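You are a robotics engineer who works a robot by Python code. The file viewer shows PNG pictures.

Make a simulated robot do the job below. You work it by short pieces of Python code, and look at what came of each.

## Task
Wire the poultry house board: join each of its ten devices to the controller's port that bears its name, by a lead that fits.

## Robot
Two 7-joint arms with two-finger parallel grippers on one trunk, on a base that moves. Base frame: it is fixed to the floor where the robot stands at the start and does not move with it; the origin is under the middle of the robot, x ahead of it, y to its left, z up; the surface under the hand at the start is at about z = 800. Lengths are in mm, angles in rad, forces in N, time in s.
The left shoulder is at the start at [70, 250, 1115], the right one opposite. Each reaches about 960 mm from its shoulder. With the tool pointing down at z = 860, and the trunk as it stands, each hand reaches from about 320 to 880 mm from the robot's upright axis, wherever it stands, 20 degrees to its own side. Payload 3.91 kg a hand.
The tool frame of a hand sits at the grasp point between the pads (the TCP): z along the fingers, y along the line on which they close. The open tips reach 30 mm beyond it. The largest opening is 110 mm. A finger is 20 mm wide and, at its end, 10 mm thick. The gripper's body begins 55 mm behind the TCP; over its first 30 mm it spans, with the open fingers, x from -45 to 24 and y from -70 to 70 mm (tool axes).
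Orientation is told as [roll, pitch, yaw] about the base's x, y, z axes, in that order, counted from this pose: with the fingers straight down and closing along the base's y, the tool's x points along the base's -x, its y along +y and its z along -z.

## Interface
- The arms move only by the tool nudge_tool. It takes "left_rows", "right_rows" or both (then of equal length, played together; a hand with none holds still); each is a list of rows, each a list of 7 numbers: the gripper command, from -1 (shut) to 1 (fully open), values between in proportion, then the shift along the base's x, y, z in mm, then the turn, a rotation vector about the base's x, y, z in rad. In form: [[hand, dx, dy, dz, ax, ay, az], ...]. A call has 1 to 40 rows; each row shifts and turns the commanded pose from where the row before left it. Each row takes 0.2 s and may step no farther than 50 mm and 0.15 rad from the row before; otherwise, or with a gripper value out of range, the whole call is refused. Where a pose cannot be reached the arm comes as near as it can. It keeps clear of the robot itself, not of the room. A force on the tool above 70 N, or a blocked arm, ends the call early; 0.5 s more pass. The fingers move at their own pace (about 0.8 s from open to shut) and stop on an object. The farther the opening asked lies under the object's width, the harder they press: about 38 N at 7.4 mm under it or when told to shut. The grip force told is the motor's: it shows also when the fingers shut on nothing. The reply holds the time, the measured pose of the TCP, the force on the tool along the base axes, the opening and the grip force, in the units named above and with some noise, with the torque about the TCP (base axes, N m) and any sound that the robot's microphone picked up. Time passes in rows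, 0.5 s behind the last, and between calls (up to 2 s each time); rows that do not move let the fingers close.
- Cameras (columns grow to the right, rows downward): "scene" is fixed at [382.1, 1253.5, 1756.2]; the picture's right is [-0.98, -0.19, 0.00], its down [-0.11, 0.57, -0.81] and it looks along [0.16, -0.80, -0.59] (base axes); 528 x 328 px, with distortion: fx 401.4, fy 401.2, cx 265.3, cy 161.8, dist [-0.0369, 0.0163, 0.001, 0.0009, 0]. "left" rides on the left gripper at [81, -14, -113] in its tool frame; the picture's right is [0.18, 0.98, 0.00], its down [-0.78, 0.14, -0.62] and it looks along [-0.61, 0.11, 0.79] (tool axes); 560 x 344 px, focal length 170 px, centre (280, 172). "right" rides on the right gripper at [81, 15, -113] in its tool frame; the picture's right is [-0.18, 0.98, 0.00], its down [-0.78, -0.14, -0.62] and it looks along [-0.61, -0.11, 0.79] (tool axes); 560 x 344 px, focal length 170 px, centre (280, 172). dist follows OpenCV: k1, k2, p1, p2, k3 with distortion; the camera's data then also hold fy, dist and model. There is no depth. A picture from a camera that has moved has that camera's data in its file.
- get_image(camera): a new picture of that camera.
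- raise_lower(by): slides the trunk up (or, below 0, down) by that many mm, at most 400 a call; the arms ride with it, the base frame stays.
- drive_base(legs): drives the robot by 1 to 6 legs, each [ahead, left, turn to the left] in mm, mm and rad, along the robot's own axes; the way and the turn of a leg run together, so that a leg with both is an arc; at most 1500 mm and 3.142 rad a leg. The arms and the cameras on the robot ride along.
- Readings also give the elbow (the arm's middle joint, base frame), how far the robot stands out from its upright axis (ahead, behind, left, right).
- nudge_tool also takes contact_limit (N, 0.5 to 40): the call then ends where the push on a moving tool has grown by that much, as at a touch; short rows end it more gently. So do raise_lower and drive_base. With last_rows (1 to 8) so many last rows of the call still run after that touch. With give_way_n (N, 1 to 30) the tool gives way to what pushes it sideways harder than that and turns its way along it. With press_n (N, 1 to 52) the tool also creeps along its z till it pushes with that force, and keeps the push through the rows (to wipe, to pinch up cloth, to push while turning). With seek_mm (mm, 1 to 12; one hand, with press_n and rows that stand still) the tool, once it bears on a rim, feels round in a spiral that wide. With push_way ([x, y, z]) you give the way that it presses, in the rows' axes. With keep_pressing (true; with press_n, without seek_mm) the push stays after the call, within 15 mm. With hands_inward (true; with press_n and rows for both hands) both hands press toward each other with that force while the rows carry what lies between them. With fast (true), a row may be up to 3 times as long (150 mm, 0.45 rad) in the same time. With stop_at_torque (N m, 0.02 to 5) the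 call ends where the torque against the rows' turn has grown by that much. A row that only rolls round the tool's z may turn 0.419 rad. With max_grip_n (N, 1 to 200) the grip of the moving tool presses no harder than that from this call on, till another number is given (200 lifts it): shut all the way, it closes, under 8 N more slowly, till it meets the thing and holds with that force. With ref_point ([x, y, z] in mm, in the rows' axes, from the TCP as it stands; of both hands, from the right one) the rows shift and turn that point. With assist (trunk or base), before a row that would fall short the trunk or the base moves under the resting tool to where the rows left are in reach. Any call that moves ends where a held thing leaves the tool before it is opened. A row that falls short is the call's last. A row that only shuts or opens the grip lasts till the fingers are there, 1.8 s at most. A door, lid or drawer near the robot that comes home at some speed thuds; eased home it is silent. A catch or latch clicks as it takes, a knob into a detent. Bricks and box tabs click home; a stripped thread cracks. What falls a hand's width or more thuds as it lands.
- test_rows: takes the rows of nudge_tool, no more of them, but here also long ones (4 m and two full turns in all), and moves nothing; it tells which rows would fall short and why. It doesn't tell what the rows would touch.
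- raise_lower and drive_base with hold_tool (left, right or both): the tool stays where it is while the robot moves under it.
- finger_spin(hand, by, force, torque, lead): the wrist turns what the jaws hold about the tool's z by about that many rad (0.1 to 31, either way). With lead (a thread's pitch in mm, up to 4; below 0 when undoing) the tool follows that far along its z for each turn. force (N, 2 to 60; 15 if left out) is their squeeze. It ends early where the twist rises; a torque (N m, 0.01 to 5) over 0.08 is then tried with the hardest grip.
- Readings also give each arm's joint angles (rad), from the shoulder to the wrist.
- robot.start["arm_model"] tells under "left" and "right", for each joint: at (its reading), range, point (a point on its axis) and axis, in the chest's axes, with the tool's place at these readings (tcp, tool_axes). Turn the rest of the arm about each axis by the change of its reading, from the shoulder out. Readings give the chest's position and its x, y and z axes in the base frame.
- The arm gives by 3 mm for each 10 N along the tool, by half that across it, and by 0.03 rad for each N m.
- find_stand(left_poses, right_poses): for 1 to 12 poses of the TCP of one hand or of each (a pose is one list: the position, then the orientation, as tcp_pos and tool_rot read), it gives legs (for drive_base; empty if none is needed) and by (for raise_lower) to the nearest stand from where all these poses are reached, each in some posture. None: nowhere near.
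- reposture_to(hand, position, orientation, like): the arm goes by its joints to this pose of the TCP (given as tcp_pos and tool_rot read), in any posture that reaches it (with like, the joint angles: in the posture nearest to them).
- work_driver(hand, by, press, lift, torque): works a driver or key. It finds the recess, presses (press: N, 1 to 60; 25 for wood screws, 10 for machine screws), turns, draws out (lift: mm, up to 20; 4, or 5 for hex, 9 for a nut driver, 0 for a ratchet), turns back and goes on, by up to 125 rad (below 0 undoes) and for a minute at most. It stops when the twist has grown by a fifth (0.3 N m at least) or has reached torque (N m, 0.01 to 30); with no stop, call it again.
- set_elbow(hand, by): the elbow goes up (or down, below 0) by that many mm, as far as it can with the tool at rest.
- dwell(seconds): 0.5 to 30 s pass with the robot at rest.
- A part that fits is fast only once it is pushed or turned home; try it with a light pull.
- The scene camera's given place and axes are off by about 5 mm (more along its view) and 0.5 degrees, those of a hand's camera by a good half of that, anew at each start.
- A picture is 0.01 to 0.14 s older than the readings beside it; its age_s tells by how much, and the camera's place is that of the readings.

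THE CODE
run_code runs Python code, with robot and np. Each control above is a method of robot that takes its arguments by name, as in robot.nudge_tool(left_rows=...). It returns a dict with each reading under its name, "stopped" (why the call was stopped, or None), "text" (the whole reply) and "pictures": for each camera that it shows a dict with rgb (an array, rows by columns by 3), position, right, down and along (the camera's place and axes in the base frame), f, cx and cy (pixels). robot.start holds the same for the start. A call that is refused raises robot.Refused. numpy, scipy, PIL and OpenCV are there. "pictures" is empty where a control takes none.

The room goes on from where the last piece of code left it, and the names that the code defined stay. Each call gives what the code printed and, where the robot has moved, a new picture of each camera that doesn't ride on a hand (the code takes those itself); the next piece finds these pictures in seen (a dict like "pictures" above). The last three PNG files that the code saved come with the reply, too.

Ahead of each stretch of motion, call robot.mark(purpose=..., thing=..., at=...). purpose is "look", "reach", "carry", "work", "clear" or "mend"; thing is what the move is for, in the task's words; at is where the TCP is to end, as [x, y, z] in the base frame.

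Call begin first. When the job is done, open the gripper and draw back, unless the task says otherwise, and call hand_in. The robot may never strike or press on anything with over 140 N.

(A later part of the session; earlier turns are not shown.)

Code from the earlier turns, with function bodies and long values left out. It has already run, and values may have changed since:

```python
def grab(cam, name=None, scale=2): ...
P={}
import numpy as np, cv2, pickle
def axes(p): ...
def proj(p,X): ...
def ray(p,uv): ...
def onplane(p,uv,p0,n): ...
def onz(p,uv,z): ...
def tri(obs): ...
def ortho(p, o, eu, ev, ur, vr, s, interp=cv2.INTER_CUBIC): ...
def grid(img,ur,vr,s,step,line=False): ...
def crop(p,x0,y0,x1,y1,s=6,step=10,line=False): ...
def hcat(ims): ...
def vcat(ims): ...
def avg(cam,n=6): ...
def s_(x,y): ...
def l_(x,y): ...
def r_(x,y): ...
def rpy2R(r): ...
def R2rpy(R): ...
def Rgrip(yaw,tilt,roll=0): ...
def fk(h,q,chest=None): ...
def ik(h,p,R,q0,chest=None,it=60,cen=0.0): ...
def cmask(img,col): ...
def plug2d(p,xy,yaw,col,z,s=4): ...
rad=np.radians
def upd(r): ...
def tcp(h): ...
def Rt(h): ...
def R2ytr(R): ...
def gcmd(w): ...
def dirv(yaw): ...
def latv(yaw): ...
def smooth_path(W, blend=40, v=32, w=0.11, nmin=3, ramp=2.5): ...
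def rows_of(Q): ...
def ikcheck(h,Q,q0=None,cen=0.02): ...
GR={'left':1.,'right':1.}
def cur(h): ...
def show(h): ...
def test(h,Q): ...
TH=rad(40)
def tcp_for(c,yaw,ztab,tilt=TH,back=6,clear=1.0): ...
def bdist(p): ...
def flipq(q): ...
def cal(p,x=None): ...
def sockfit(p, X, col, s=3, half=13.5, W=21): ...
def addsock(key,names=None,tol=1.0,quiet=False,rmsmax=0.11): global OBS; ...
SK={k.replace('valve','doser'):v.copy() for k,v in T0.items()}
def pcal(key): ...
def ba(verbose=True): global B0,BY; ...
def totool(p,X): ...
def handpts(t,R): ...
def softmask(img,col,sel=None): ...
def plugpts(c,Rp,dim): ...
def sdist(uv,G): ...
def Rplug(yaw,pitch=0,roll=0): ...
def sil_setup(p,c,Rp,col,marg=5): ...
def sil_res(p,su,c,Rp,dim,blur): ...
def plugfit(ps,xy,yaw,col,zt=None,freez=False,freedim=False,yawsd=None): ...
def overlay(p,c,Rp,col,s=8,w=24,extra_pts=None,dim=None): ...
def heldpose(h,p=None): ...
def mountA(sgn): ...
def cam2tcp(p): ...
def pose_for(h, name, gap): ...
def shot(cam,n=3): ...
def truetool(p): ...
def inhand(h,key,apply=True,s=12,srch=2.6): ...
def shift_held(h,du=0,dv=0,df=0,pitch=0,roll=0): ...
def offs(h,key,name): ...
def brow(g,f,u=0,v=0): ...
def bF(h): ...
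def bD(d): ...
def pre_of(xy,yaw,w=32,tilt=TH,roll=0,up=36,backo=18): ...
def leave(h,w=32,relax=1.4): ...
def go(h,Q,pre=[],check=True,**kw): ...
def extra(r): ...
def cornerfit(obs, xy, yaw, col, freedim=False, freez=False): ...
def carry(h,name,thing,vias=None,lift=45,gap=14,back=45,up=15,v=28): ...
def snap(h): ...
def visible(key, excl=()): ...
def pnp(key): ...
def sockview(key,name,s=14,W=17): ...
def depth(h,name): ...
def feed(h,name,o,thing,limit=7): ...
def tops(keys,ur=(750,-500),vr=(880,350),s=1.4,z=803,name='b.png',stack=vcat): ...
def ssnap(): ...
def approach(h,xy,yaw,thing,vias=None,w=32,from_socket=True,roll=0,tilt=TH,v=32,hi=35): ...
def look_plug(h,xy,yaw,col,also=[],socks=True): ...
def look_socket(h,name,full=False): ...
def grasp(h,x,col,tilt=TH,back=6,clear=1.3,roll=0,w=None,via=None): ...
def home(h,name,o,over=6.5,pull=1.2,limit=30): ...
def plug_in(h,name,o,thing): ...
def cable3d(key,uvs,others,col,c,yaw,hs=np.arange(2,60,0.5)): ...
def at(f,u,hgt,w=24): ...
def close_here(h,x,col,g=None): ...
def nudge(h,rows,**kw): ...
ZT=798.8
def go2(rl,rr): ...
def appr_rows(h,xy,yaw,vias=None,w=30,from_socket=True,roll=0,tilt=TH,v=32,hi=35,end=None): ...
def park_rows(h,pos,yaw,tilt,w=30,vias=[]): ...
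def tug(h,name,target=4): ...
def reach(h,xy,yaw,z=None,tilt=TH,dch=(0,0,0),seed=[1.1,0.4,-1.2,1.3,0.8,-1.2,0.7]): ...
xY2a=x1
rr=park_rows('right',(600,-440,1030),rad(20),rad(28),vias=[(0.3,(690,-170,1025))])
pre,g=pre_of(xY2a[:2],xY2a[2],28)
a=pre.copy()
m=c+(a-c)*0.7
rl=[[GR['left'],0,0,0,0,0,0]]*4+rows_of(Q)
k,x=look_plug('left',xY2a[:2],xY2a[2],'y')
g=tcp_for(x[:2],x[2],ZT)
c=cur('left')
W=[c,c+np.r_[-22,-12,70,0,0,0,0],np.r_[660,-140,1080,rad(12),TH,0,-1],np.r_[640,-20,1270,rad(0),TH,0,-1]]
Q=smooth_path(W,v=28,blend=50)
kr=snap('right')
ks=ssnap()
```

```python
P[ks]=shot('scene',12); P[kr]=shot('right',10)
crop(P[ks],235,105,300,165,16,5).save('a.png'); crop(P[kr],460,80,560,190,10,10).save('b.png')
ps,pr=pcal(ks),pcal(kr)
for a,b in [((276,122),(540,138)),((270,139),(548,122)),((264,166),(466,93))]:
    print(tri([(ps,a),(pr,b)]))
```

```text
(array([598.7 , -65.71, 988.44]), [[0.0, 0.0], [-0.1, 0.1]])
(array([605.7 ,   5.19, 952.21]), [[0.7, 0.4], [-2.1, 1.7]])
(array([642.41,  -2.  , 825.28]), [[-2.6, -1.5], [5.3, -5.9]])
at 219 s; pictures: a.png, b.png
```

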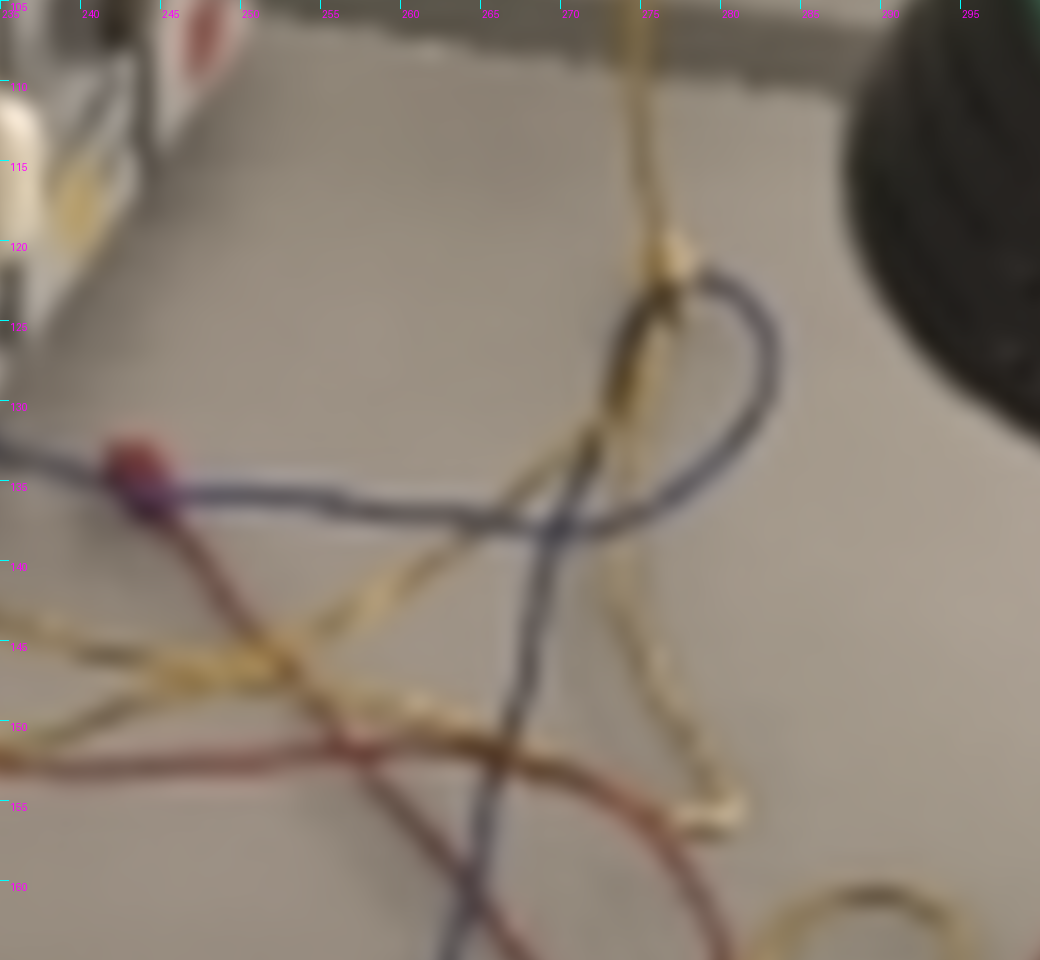

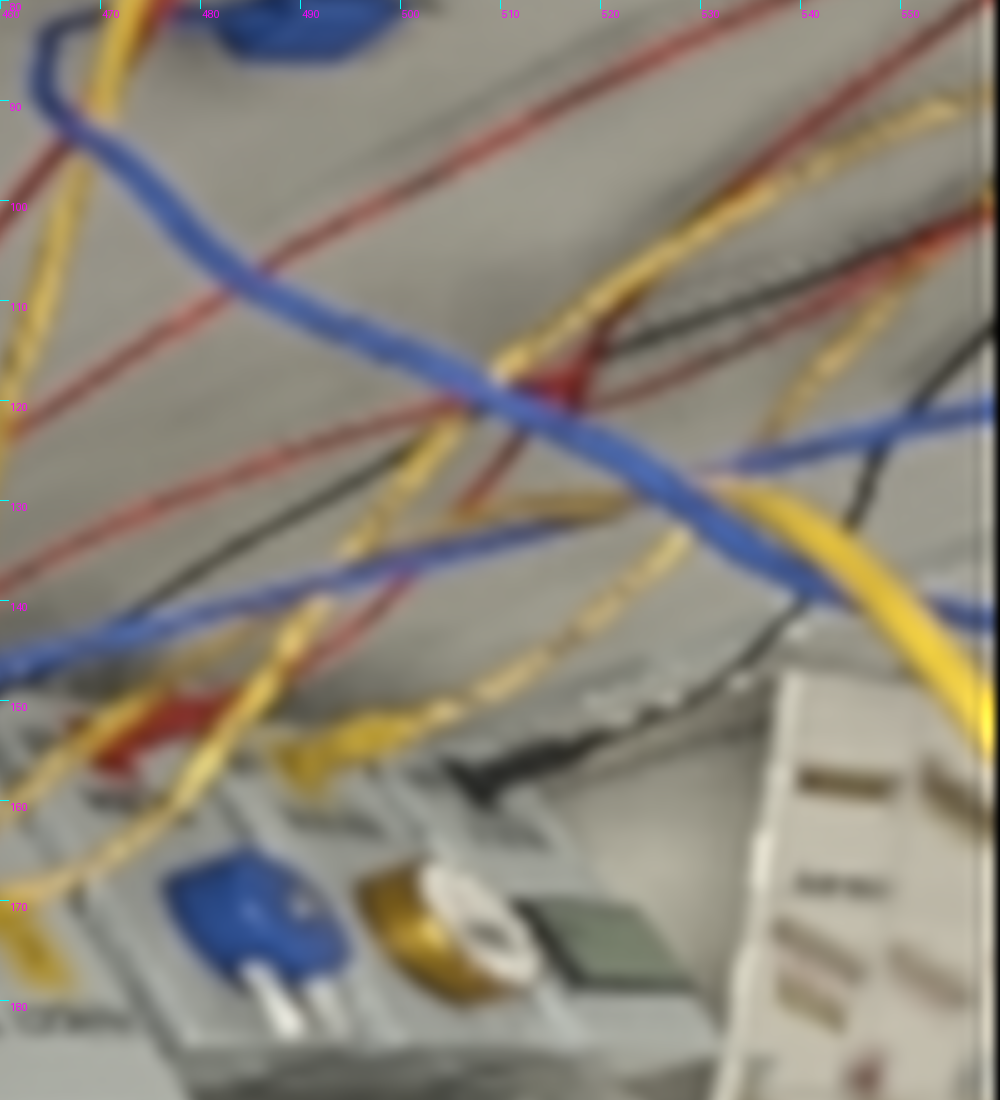

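```python
import inspect
print(cur('left'), cur('right'))
ks=ssnap(); kr=snap('right'); kl=snap('left')
from PIL import Image
def big(k,f,name):
    im=Image.fromarray(P[k]['rgb']); im.resize((im.width*f,im.height*f),Image.LANCZOS).save(name)
big(ks,3,'a.png'); big(kr,3,'b.png'); big(kl,3,'c.png')
import os
print(os.listdir('.'))
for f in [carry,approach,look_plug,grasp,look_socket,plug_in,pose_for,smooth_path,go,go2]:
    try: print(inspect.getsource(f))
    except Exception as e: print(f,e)
```

```text
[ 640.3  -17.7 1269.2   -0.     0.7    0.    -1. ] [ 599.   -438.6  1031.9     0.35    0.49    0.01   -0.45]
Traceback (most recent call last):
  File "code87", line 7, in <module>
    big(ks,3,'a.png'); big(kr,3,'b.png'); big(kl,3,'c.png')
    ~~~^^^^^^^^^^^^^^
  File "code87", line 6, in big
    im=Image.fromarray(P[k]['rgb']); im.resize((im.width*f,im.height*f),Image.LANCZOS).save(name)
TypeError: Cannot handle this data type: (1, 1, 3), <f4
at 219 s; pictures: none, as the robot has not moved
```

```python
def big(k,f,name):
    a=P[k]['rgb']
    a=np.clip(a,0,255).astype(np.uint8) if a.max()>2 else (np.clip(a,0,1)*255).astype(np.uint8)
    im=Image.fromarray(a); im.resize((im.width*f,im.height*f),Image.LANCZOS).save(name)
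big(ks,3,'a.png'); big(kr,3,'b.png'); big(kl,3,'c.png')
import os
print(os.listdir('.'))
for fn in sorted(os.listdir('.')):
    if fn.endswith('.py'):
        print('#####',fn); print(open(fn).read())
```

```text
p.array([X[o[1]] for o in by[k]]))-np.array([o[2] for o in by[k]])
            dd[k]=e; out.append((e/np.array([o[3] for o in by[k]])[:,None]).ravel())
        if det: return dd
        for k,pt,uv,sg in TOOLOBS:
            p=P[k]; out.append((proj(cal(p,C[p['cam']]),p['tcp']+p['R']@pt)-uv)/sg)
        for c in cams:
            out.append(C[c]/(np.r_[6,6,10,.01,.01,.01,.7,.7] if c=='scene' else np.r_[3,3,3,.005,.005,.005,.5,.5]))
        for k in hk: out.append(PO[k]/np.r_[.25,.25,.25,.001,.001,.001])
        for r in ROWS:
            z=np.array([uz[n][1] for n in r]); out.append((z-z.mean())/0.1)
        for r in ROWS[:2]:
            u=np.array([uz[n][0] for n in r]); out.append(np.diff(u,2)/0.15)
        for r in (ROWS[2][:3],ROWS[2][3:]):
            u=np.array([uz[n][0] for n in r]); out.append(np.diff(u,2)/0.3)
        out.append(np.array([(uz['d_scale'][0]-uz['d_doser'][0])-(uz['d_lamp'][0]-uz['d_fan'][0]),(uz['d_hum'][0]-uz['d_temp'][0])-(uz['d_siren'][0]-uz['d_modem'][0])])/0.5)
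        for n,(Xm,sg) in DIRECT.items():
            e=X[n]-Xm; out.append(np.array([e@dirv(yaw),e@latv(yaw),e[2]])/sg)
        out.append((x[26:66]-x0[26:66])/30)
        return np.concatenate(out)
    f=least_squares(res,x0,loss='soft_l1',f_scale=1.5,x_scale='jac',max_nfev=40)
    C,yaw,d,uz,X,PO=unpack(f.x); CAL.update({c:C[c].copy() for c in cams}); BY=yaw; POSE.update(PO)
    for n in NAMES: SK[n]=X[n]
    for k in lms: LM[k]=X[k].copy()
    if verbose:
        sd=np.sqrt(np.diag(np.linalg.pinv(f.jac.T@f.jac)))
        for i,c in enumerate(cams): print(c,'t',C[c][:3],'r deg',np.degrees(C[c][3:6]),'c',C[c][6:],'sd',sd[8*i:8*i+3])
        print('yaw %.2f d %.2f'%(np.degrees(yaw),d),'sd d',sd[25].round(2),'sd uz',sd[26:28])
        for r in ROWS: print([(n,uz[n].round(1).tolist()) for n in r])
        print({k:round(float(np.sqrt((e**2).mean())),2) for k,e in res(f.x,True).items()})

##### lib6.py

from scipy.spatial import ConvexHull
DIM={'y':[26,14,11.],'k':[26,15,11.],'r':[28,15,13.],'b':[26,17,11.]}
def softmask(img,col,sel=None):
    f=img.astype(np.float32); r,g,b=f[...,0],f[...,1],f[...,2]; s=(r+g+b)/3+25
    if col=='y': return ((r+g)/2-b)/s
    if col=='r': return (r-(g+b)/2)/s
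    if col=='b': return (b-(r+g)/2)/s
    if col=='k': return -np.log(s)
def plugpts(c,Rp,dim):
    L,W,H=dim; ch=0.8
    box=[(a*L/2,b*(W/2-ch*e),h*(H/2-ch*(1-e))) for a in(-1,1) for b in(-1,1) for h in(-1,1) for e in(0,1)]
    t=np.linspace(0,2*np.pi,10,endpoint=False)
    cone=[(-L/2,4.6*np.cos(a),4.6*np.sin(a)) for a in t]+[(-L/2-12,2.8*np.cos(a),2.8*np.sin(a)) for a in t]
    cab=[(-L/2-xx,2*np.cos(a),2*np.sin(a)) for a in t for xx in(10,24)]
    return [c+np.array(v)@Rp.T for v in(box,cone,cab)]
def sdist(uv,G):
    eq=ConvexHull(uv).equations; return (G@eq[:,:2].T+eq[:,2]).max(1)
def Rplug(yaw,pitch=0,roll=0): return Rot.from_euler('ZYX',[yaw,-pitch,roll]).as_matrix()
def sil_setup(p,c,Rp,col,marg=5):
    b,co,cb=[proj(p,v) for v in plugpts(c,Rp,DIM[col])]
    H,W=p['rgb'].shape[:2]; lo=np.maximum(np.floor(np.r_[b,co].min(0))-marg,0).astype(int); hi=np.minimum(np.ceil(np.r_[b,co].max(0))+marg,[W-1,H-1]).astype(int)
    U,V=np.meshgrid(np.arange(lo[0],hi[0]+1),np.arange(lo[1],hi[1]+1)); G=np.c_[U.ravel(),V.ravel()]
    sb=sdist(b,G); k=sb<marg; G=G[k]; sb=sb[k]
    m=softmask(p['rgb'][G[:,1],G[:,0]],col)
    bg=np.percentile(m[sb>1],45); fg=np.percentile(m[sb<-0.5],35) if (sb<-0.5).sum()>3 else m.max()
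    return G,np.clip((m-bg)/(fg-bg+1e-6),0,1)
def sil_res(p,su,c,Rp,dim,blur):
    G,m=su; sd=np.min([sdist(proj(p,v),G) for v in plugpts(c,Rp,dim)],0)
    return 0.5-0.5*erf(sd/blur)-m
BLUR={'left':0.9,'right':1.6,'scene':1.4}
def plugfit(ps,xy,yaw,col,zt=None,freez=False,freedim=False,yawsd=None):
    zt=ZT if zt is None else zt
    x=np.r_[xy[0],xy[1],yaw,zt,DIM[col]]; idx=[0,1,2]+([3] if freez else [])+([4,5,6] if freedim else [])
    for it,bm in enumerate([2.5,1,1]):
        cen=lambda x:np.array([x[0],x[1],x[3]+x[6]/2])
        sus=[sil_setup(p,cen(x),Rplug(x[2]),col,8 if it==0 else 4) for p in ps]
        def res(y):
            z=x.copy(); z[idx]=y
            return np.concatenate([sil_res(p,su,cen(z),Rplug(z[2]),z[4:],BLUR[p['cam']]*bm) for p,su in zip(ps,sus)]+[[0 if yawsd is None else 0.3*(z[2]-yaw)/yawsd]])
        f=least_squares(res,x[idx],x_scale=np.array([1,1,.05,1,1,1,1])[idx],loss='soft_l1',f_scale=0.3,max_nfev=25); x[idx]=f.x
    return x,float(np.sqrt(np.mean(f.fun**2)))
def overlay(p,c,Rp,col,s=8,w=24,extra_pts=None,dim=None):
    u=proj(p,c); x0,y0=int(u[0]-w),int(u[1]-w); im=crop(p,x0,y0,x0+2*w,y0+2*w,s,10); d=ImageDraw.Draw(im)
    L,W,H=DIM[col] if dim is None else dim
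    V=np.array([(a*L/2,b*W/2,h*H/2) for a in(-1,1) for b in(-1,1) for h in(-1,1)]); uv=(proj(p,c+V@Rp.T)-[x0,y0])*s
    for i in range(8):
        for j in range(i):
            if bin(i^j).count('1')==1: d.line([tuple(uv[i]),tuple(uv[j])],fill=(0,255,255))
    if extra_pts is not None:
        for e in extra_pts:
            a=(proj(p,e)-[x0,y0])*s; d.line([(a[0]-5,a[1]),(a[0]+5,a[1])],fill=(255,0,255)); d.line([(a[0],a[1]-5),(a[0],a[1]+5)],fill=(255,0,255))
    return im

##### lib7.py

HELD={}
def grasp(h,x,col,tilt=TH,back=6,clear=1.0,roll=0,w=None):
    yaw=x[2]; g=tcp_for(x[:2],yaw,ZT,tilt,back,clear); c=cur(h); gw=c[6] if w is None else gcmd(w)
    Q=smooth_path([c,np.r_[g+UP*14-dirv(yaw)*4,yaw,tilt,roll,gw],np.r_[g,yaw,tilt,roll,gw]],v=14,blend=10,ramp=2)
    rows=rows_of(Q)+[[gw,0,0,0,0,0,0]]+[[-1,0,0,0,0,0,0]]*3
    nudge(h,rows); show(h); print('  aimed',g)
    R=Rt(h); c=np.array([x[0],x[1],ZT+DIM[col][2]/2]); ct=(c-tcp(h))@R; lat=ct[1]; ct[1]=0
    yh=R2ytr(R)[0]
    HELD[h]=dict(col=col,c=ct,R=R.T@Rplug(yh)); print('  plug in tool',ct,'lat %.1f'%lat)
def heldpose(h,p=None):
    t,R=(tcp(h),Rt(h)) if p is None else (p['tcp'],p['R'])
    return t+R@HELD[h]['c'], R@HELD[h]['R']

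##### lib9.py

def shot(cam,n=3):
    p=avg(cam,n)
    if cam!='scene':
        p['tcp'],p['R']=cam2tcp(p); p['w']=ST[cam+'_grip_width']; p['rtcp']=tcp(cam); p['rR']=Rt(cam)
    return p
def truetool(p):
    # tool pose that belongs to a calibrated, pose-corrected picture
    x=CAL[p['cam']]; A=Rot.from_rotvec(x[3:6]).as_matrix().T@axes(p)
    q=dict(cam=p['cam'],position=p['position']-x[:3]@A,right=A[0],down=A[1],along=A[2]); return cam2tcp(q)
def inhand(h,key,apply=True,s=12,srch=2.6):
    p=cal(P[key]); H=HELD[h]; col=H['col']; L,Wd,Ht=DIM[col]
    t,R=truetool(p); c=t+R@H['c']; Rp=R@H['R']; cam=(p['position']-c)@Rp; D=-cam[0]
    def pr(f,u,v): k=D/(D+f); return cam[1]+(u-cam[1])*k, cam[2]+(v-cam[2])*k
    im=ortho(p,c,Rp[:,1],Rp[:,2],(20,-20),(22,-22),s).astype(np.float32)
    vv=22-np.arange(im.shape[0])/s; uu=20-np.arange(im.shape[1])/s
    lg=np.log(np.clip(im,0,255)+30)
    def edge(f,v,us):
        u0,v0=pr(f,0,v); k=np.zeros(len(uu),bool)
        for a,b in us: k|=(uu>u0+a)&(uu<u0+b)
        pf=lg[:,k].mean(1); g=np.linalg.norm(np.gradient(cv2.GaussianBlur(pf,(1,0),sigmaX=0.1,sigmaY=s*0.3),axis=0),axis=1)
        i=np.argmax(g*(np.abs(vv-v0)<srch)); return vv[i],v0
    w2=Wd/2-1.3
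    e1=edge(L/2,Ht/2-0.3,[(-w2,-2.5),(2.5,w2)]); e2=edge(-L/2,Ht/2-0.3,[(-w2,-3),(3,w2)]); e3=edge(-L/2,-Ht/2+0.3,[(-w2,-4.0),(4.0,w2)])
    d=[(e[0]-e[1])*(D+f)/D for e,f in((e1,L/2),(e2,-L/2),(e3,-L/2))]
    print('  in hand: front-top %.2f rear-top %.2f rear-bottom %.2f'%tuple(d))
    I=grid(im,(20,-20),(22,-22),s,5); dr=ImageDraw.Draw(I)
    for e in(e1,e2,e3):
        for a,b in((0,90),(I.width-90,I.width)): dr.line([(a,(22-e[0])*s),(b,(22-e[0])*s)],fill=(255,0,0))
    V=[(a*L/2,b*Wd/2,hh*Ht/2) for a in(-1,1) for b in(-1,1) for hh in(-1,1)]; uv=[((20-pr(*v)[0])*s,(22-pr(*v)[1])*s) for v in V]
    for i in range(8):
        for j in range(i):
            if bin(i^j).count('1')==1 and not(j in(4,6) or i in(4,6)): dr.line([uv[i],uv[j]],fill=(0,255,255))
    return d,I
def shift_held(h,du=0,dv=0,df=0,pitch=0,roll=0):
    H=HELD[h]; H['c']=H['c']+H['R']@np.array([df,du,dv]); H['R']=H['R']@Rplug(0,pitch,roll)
at 219 s; pictures: a.png, b.png, c.png
```

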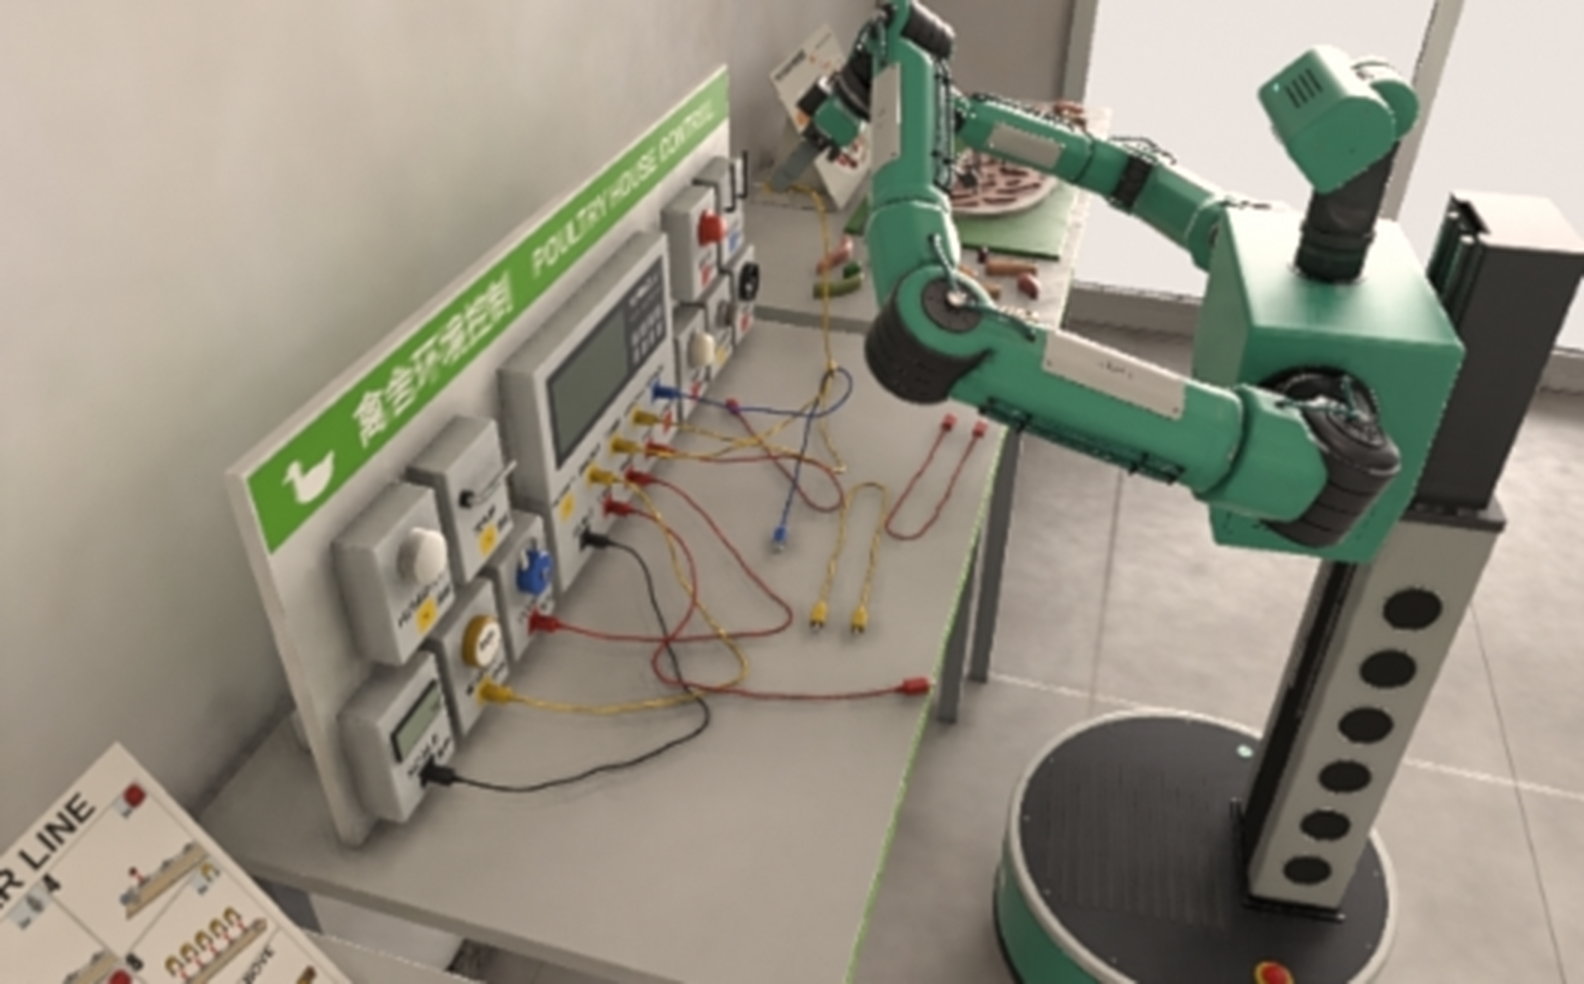

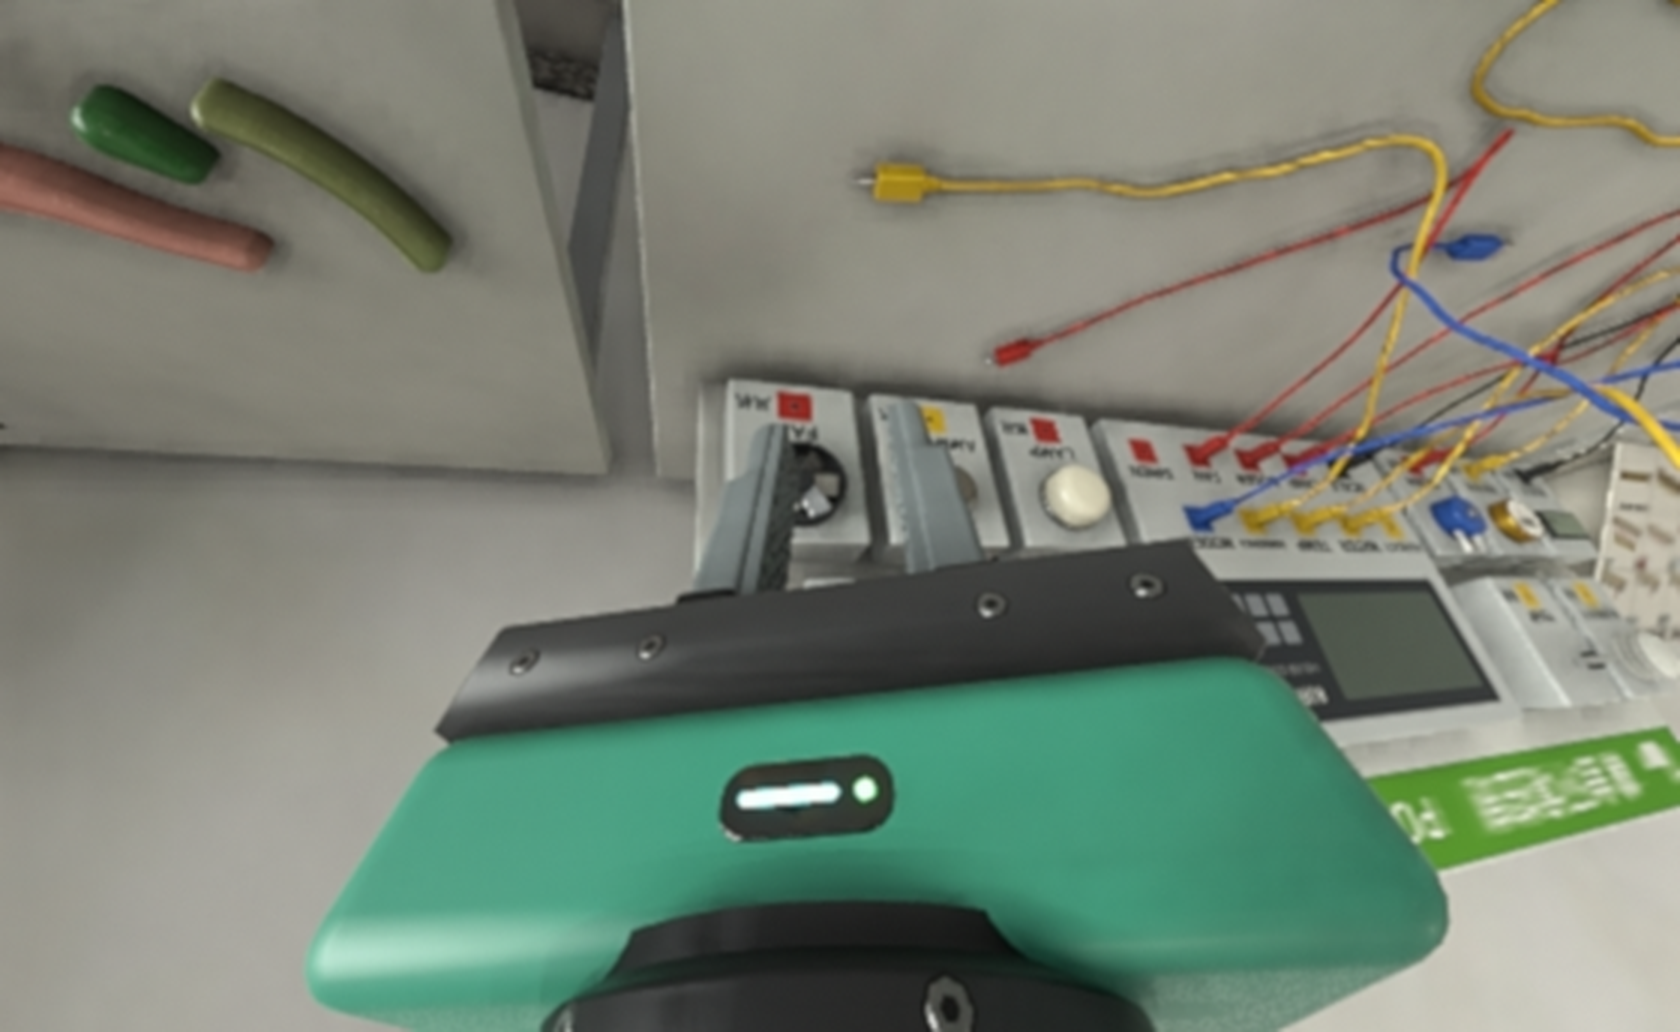

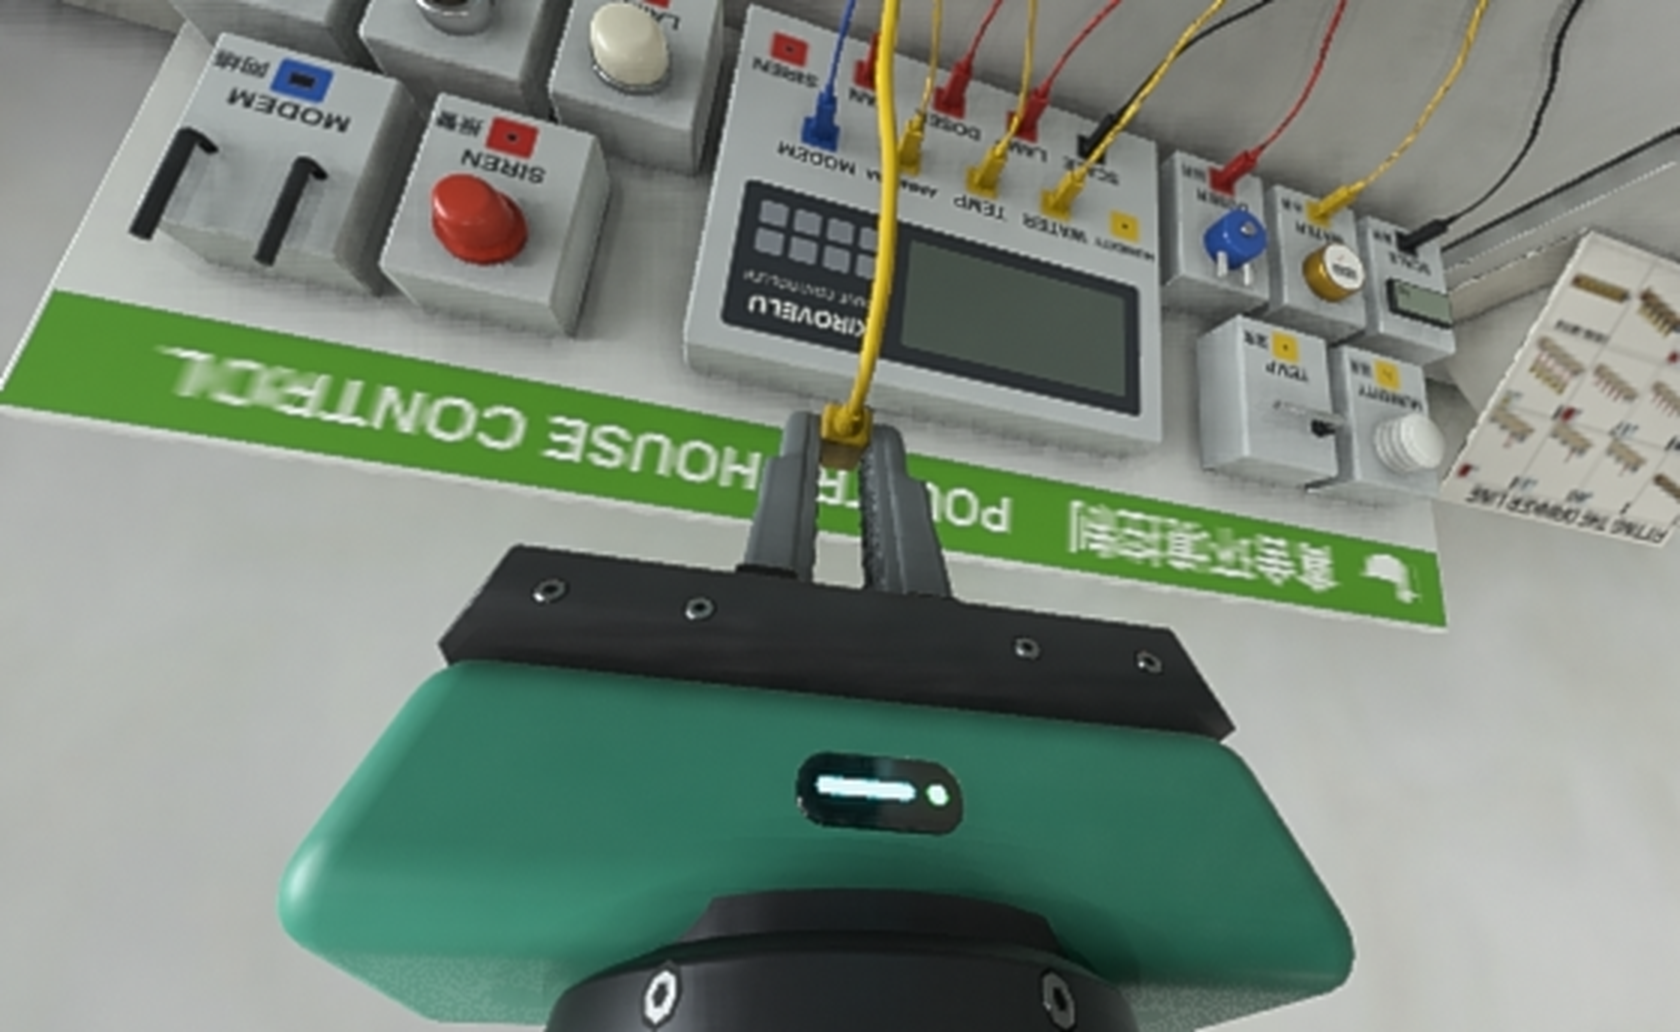

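```python
import re
fs=sorted([f for f in os.listdir('.') if f.endswith('.py')]); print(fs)
src={f:open(f).read() for f in fs}
def showdef(n):
    out=None
    for f in sorted(fs,key=lambda s:os.path.getmtime(s)):
        m=re.findall(r'(?ms)^def %s\(.*?(?=^\S|\Z)'%n,src[f])
        if m: out=(f,m[-1])
    print('#',out[0] if out else n+' not in file'); 
    if out: print(out[1])
for n in ['cur','smooth_path','rows_of','go','go2','nudge','pose_for','carry','approach','appr_rows','park_rows','look_plug','grasp','look_socket','plug_in','tug','reach','crop','tops','tri','cable3d']:
    showdef(n)
```

```text
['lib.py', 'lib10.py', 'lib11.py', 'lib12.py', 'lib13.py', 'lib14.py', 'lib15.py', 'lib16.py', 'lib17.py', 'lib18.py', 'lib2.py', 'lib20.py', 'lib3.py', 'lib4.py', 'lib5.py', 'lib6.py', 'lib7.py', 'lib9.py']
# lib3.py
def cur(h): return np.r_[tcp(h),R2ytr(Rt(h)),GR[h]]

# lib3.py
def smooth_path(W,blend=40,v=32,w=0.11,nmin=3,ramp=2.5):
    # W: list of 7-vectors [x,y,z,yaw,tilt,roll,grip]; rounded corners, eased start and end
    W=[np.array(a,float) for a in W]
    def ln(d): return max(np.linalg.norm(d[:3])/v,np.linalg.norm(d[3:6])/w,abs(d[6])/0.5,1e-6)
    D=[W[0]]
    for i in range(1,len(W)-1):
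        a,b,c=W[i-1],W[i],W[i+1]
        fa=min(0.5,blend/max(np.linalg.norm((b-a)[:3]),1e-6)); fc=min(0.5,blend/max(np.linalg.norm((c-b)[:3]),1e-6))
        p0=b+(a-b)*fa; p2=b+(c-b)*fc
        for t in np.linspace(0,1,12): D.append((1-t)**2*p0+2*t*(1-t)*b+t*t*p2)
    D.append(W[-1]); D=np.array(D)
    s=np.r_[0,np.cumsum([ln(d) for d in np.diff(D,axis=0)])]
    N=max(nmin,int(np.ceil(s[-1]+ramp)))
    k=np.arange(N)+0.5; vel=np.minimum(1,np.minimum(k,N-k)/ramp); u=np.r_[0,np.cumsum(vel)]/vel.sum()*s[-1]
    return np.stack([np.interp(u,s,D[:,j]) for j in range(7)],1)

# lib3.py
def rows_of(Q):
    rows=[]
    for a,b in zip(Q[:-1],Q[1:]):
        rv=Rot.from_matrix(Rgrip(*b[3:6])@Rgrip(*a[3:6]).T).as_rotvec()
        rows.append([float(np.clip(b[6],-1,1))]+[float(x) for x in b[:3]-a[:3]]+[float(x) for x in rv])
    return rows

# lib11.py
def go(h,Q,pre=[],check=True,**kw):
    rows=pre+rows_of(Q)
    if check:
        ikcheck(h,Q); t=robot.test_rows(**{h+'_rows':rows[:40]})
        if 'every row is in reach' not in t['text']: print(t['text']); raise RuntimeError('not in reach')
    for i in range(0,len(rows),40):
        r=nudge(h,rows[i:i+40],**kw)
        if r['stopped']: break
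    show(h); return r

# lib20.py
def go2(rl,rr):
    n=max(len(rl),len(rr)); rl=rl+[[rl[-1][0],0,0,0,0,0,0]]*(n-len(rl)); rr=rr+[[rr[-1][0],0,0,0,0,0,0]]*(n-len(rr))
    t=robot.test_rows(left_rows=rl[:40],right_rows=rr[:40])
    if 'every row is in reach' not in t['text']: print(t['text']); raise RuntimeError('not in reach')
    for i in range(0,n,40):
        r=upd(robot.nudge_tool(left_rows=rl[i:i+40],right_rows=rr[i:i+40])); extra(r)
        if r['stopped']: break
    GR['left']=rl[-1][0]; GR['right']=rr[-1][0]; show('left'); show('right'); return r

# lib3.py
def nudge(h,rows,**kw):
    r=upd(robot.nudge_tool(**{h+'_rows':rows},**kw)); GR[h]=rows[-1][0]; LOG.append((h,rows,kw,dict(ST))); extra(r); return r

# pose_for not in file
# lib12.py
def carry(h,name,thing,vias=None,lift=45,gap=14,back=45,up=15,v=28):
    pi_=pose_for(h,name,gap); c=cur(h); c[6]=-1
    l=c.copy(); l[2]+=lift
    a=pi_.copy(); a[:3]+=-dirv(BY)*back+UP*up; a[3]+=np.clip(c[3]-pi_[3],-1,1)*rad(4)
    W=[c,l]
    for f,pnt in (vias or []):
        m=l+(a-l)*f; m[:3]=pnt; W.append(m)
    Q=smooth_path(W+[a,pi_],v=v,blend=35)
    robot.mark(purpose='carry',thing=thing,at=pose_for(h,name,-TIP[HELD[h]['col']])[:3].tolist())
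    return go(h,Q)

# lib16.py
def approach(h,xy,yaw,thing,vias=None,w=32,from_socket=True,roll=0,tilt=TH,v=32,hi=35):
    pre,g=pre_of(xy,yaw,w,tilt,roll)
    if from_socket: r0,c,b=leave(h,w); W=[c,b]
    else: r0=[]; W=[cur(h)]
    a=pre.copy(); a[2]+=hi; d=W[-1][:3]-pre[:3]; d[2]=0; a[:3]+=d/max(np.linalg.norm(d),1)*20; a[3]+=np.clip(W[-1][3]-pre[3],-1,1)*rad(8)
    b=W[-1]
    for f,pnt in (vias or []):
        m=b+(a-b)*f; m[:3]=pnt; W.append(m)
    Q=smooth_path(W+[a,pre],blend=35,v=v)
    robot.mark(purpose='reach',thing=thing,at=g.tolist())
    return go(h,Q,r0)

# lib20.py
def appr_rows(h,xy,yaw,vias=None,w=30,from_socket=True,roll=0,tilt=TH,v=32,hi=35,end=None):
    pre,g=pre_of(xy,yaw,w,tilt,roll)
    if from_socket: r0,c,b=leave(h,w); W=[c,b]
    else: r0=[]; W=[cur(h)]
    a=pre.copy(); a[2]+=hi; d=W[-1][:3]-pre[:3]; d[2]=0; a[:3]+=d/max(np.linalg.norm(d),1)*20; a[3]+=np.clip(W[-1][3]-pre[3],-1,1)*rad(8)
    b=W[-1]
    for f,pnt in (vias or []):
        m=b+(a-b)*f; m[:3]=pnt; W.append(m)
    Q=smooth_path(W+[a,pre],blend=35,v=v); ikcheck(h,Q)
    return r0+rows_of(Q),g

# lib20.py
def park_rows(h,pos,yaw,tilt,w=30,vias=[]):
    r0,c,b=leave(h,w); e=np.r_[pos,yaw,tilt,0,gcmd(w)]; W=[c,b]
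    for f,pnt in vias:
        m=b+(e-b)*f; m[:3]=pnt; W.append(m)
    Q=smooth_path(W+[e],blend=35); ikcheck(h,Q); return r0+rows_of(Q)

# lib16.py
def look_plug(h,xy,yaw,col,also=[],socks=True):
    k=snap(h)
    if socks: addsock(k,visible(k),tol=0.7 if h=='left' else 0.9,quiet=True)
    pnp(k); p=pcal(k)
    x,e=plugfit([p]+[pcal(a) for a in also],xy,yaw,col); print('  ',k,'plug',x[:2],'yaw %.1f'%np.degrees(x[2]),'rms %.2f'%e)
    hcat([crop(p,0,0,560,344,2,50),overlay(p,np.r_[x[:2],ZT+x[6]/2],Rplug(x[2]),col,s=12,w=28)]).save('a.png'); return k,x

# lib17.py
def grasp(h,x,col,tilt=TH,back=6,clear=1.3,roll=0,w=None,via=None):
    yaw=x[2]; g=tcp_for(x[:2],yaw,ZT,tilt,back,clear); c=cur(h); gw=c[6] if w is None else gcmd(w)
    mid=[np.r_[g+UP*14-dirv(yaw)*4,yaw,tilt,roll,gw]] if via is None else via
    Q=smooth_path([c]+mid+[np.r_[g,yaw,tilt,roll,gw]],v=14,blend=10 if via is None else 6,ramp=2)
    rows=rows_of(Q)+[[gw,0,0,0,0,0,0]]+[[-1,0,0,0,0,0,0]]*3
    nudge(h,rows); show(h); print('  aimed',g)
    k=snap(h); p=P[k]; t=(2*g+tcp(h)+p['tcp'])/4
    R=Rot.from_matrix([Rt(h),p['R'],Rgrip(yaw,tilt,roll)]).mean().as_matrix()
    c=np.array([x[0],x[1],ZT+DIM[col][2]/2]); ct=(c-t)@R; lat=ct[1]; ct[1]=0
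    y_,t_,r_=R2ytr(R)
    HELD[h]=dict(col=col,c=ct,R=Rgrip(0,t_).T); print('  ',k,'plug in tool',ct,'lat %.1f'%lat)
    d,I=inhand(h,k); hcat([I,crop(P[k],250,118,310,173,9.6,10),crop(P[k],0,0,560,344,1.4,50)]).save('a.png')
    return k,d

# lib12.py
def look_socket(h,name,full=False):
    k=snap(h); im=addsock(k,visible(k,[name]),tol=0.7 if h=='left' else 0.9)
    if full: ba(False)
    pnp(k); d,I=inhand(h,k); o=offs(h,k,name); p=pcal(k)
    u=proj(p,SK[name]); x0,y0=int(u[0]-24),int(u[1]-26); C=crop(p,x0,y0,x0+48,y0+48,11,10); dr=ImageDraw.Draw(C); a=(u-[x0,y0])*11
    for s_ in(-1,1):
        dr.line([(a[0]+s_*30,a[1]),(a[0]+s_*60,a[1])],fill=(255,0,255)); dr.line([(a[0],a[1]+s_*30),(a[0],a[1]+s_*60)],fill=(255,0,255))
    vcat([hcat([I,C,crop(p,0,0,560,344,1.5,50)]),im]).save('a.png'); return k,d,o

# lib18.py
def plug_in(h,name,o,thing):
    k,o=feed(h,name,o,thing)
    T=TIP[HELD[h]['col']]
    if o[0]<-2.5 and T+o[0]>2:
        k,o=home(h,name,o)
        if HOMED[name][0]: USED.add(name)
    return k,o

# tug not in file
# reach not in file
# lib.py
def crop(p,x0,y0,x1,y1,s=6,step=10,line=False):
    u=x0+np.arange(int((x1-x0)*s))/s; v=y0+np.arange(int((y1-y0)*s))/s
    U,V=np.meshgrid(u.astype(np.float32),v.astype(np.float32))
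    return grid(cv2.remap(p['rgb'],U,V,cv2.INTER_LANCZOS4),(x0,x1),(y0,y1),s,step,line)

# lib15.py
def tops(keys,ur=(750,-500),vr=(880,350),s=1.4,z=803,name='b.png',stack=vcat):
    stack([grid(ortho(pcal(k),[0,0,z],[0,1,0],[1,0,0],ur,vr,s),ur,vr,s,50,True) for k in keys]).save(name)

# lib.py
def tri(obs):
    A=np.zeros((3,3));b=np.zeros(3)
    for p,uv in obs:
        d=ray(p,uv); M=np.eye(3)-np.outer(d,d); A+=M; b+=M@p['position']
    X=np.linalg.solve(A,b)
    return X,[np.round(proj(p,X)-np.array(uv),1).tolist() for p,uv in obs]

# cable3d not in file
at 219 s; pictures: none, as the robot has not moved
```

```python
ps=pcal(ks); pr=pcal(kr)
crop(ps,205,100,305,195,12,10).save('a.png')
crop(pr,440,30,560,190,7,10).save('b.png')
print(pose_for('left','d_temp',14), SK['c_temp'], SK['d_temp'], SK['c_modem'], SK['d_modem'])
```

```text
[ 808.34  393.18 1035.89   -0.09    0.7     0.     -1.  ] [841.27  86.12 934.2 ] [ 867.38  388.08 1011.16] [829.54 -49.53 934.19] [ 801.87 -369.41 1011.13]
at 219 s; pictures: a.png, b.png
```

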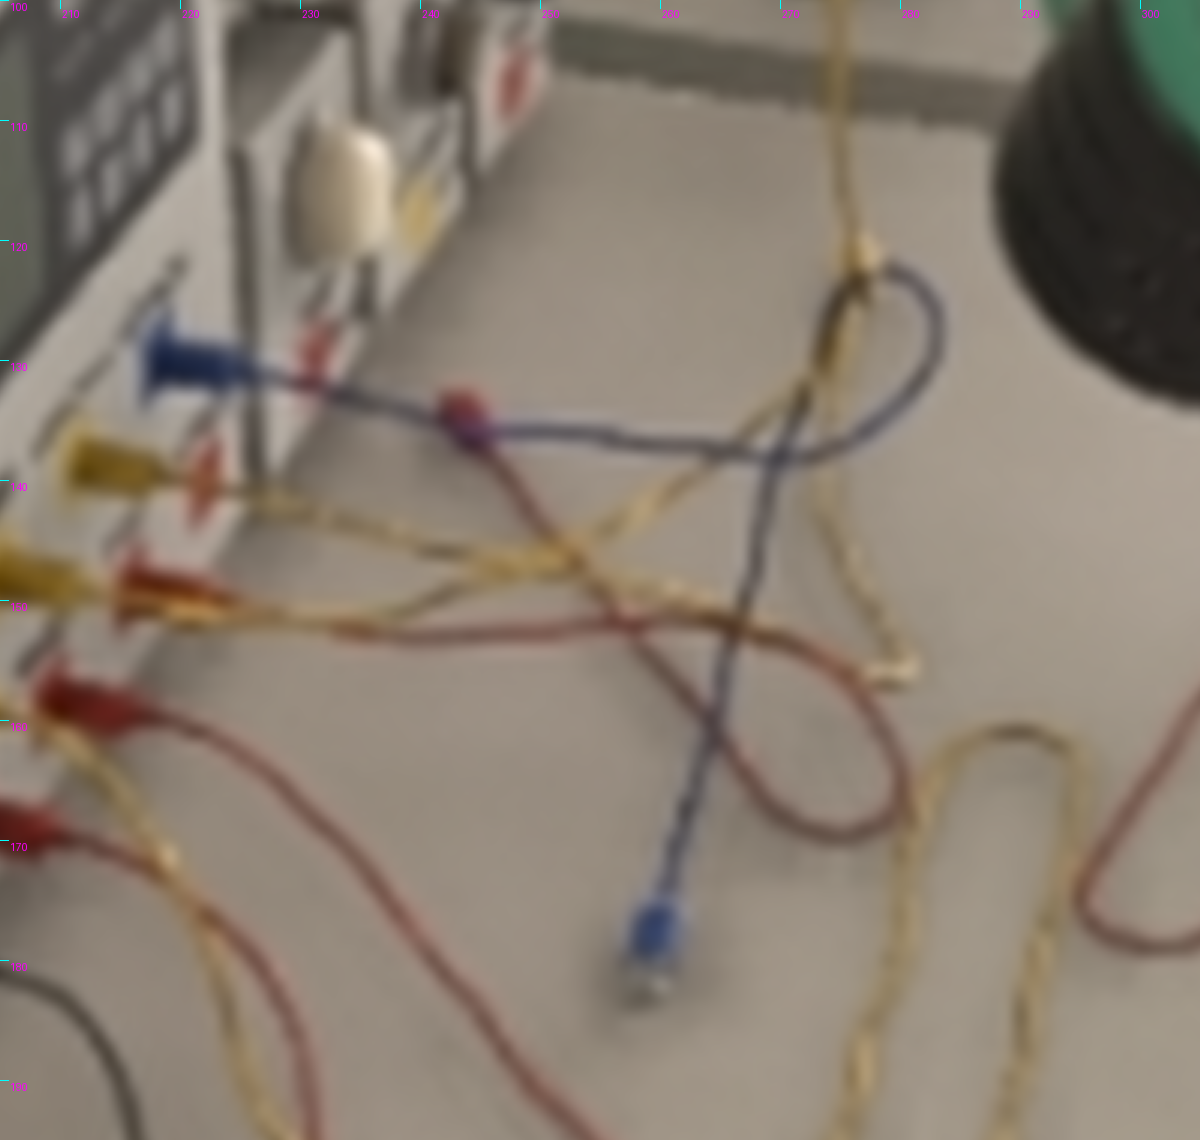

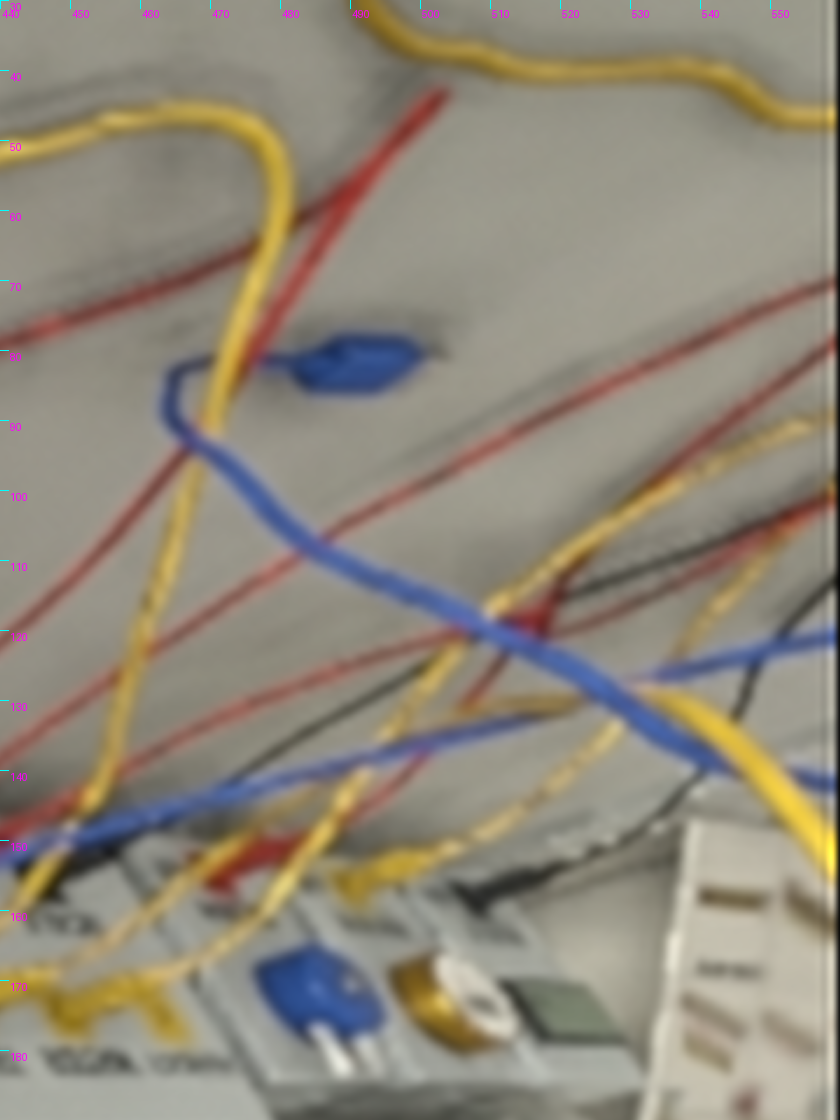

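```python
def dens(pts,n=40):
    pts=np.array(pts,float); return np.concatenate([np.linspace(a,b,n,endpoint=False) for a,b in zip(pts[:-1],pts[1:])]+[pts[-1:]])
def match(pa,A,pb,B):
    Bd=dens(B); out=[]
    for a in A:
        es=[]
        for b in Bd:
            X,e=tri([(pa,a),(pb,b)]); es.append((np.abs(e).sum(),X))
        e=np.array([x[0] for x in es]); idx=[i for i in range(len(e)) if e[i]<1.0 and e[i]==e[max(0,i-12):i+13].min()]
        keep=[]
        for i in idx:
            if not keep or i-keep[-1]>12: keep.append(i)
        print(a,[(es[i][1].round(0).tolist()) for i in keep])
print('blue b'); match(pr,[(540,139),(528,130),(510,120),(484,108),(468,94),(464,88),(465,82),(472,81),(480,81)],ps,[(277,122),(276,123),(273,131),(269.5,138),(268,146),(266,153),(264.5,161),(262,168),(260,175),(259,180)])
print('Y3'); match(pr,[(453,145),(460,120),(468,93),(472,81),(475,75),(480,58),(474,47),(460,47)],ps,[(215,139),(226,141),(240,145),(255,148),(266,152),(276,156),(281,155.5),(279,151),(274,143),(274,130)])
print('R3'); match(pr,[(441,120),(455,107),(467,94),(475,80),(490,58),(503,43)],ps,[(222,150),(235,153),(255,152),(266,152),(274,154.5),(280,163),(279,168),(274,170),(268,166)])
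print(pr['position'])
k2=ssnap(); 
crop(pcal(k2),250,140,290,185,24,5).save('a.png'); crop(pr,455,70,490,105,28,5).save('b.png')
```

```text
blue b
(540, 139) []
(528, 130) [[603.0, -64.0, 971.0]]
(510, 120) [[610.0, -63.0, 946.0]]
(484, 108) [[624.0, -64.0, 908.0]]
(468, 94) [[630.0, -61.0, 867.0]]
(464, 88) [[634.0, -48.0, 844.0]]
(465, 82) [[636.0, -27.0, 822.0]]
(472, 81) [[639.0, 7.0, 810.0]]
(480, 81) [[639.0, 33.0, 805.0]]
Y3
(453, 145) [[725.0, 8.0, 913.0]]
(460, 120) [[676.0, -25.0, 885.0]]
(468, 93) [[634.0, -47.0, 857.0], [612.0, -107.0, 891.0]]
(472, 81) [[618.0, -55.0, 846.0], [605.0, -92.0, 869.0]]
(475, 75) [[610.0, -57.0, 842.0], [600.0, -89.0, 861.0]]
(480, 58) [[589.0, -70.0, 829.0], [585.0, -85.0, 839.0]]
(474, 47) [[581.0, -90.0, 818.0]]
(460, 47) [[588.0, -102.0, 808.0], [586.0, -111.0, 815.0]]
R3
(441, 120) [[704.0, -24.0, 860.0]]
(455, 107) [[667.0, -35.0, 860.0]]
(467, 94) [[637.0, -46.0, 857.0]]
(475, 80) [[615.0, -54.0, 848.0]]
(490, 58) [[587.0, -49.0, 828.0], [597.0, -10.0, 803.0]]
(503, 43) []
[ 477.36 -468.6  1094.64]
at 219 s; pictures: a.png, b.png
```

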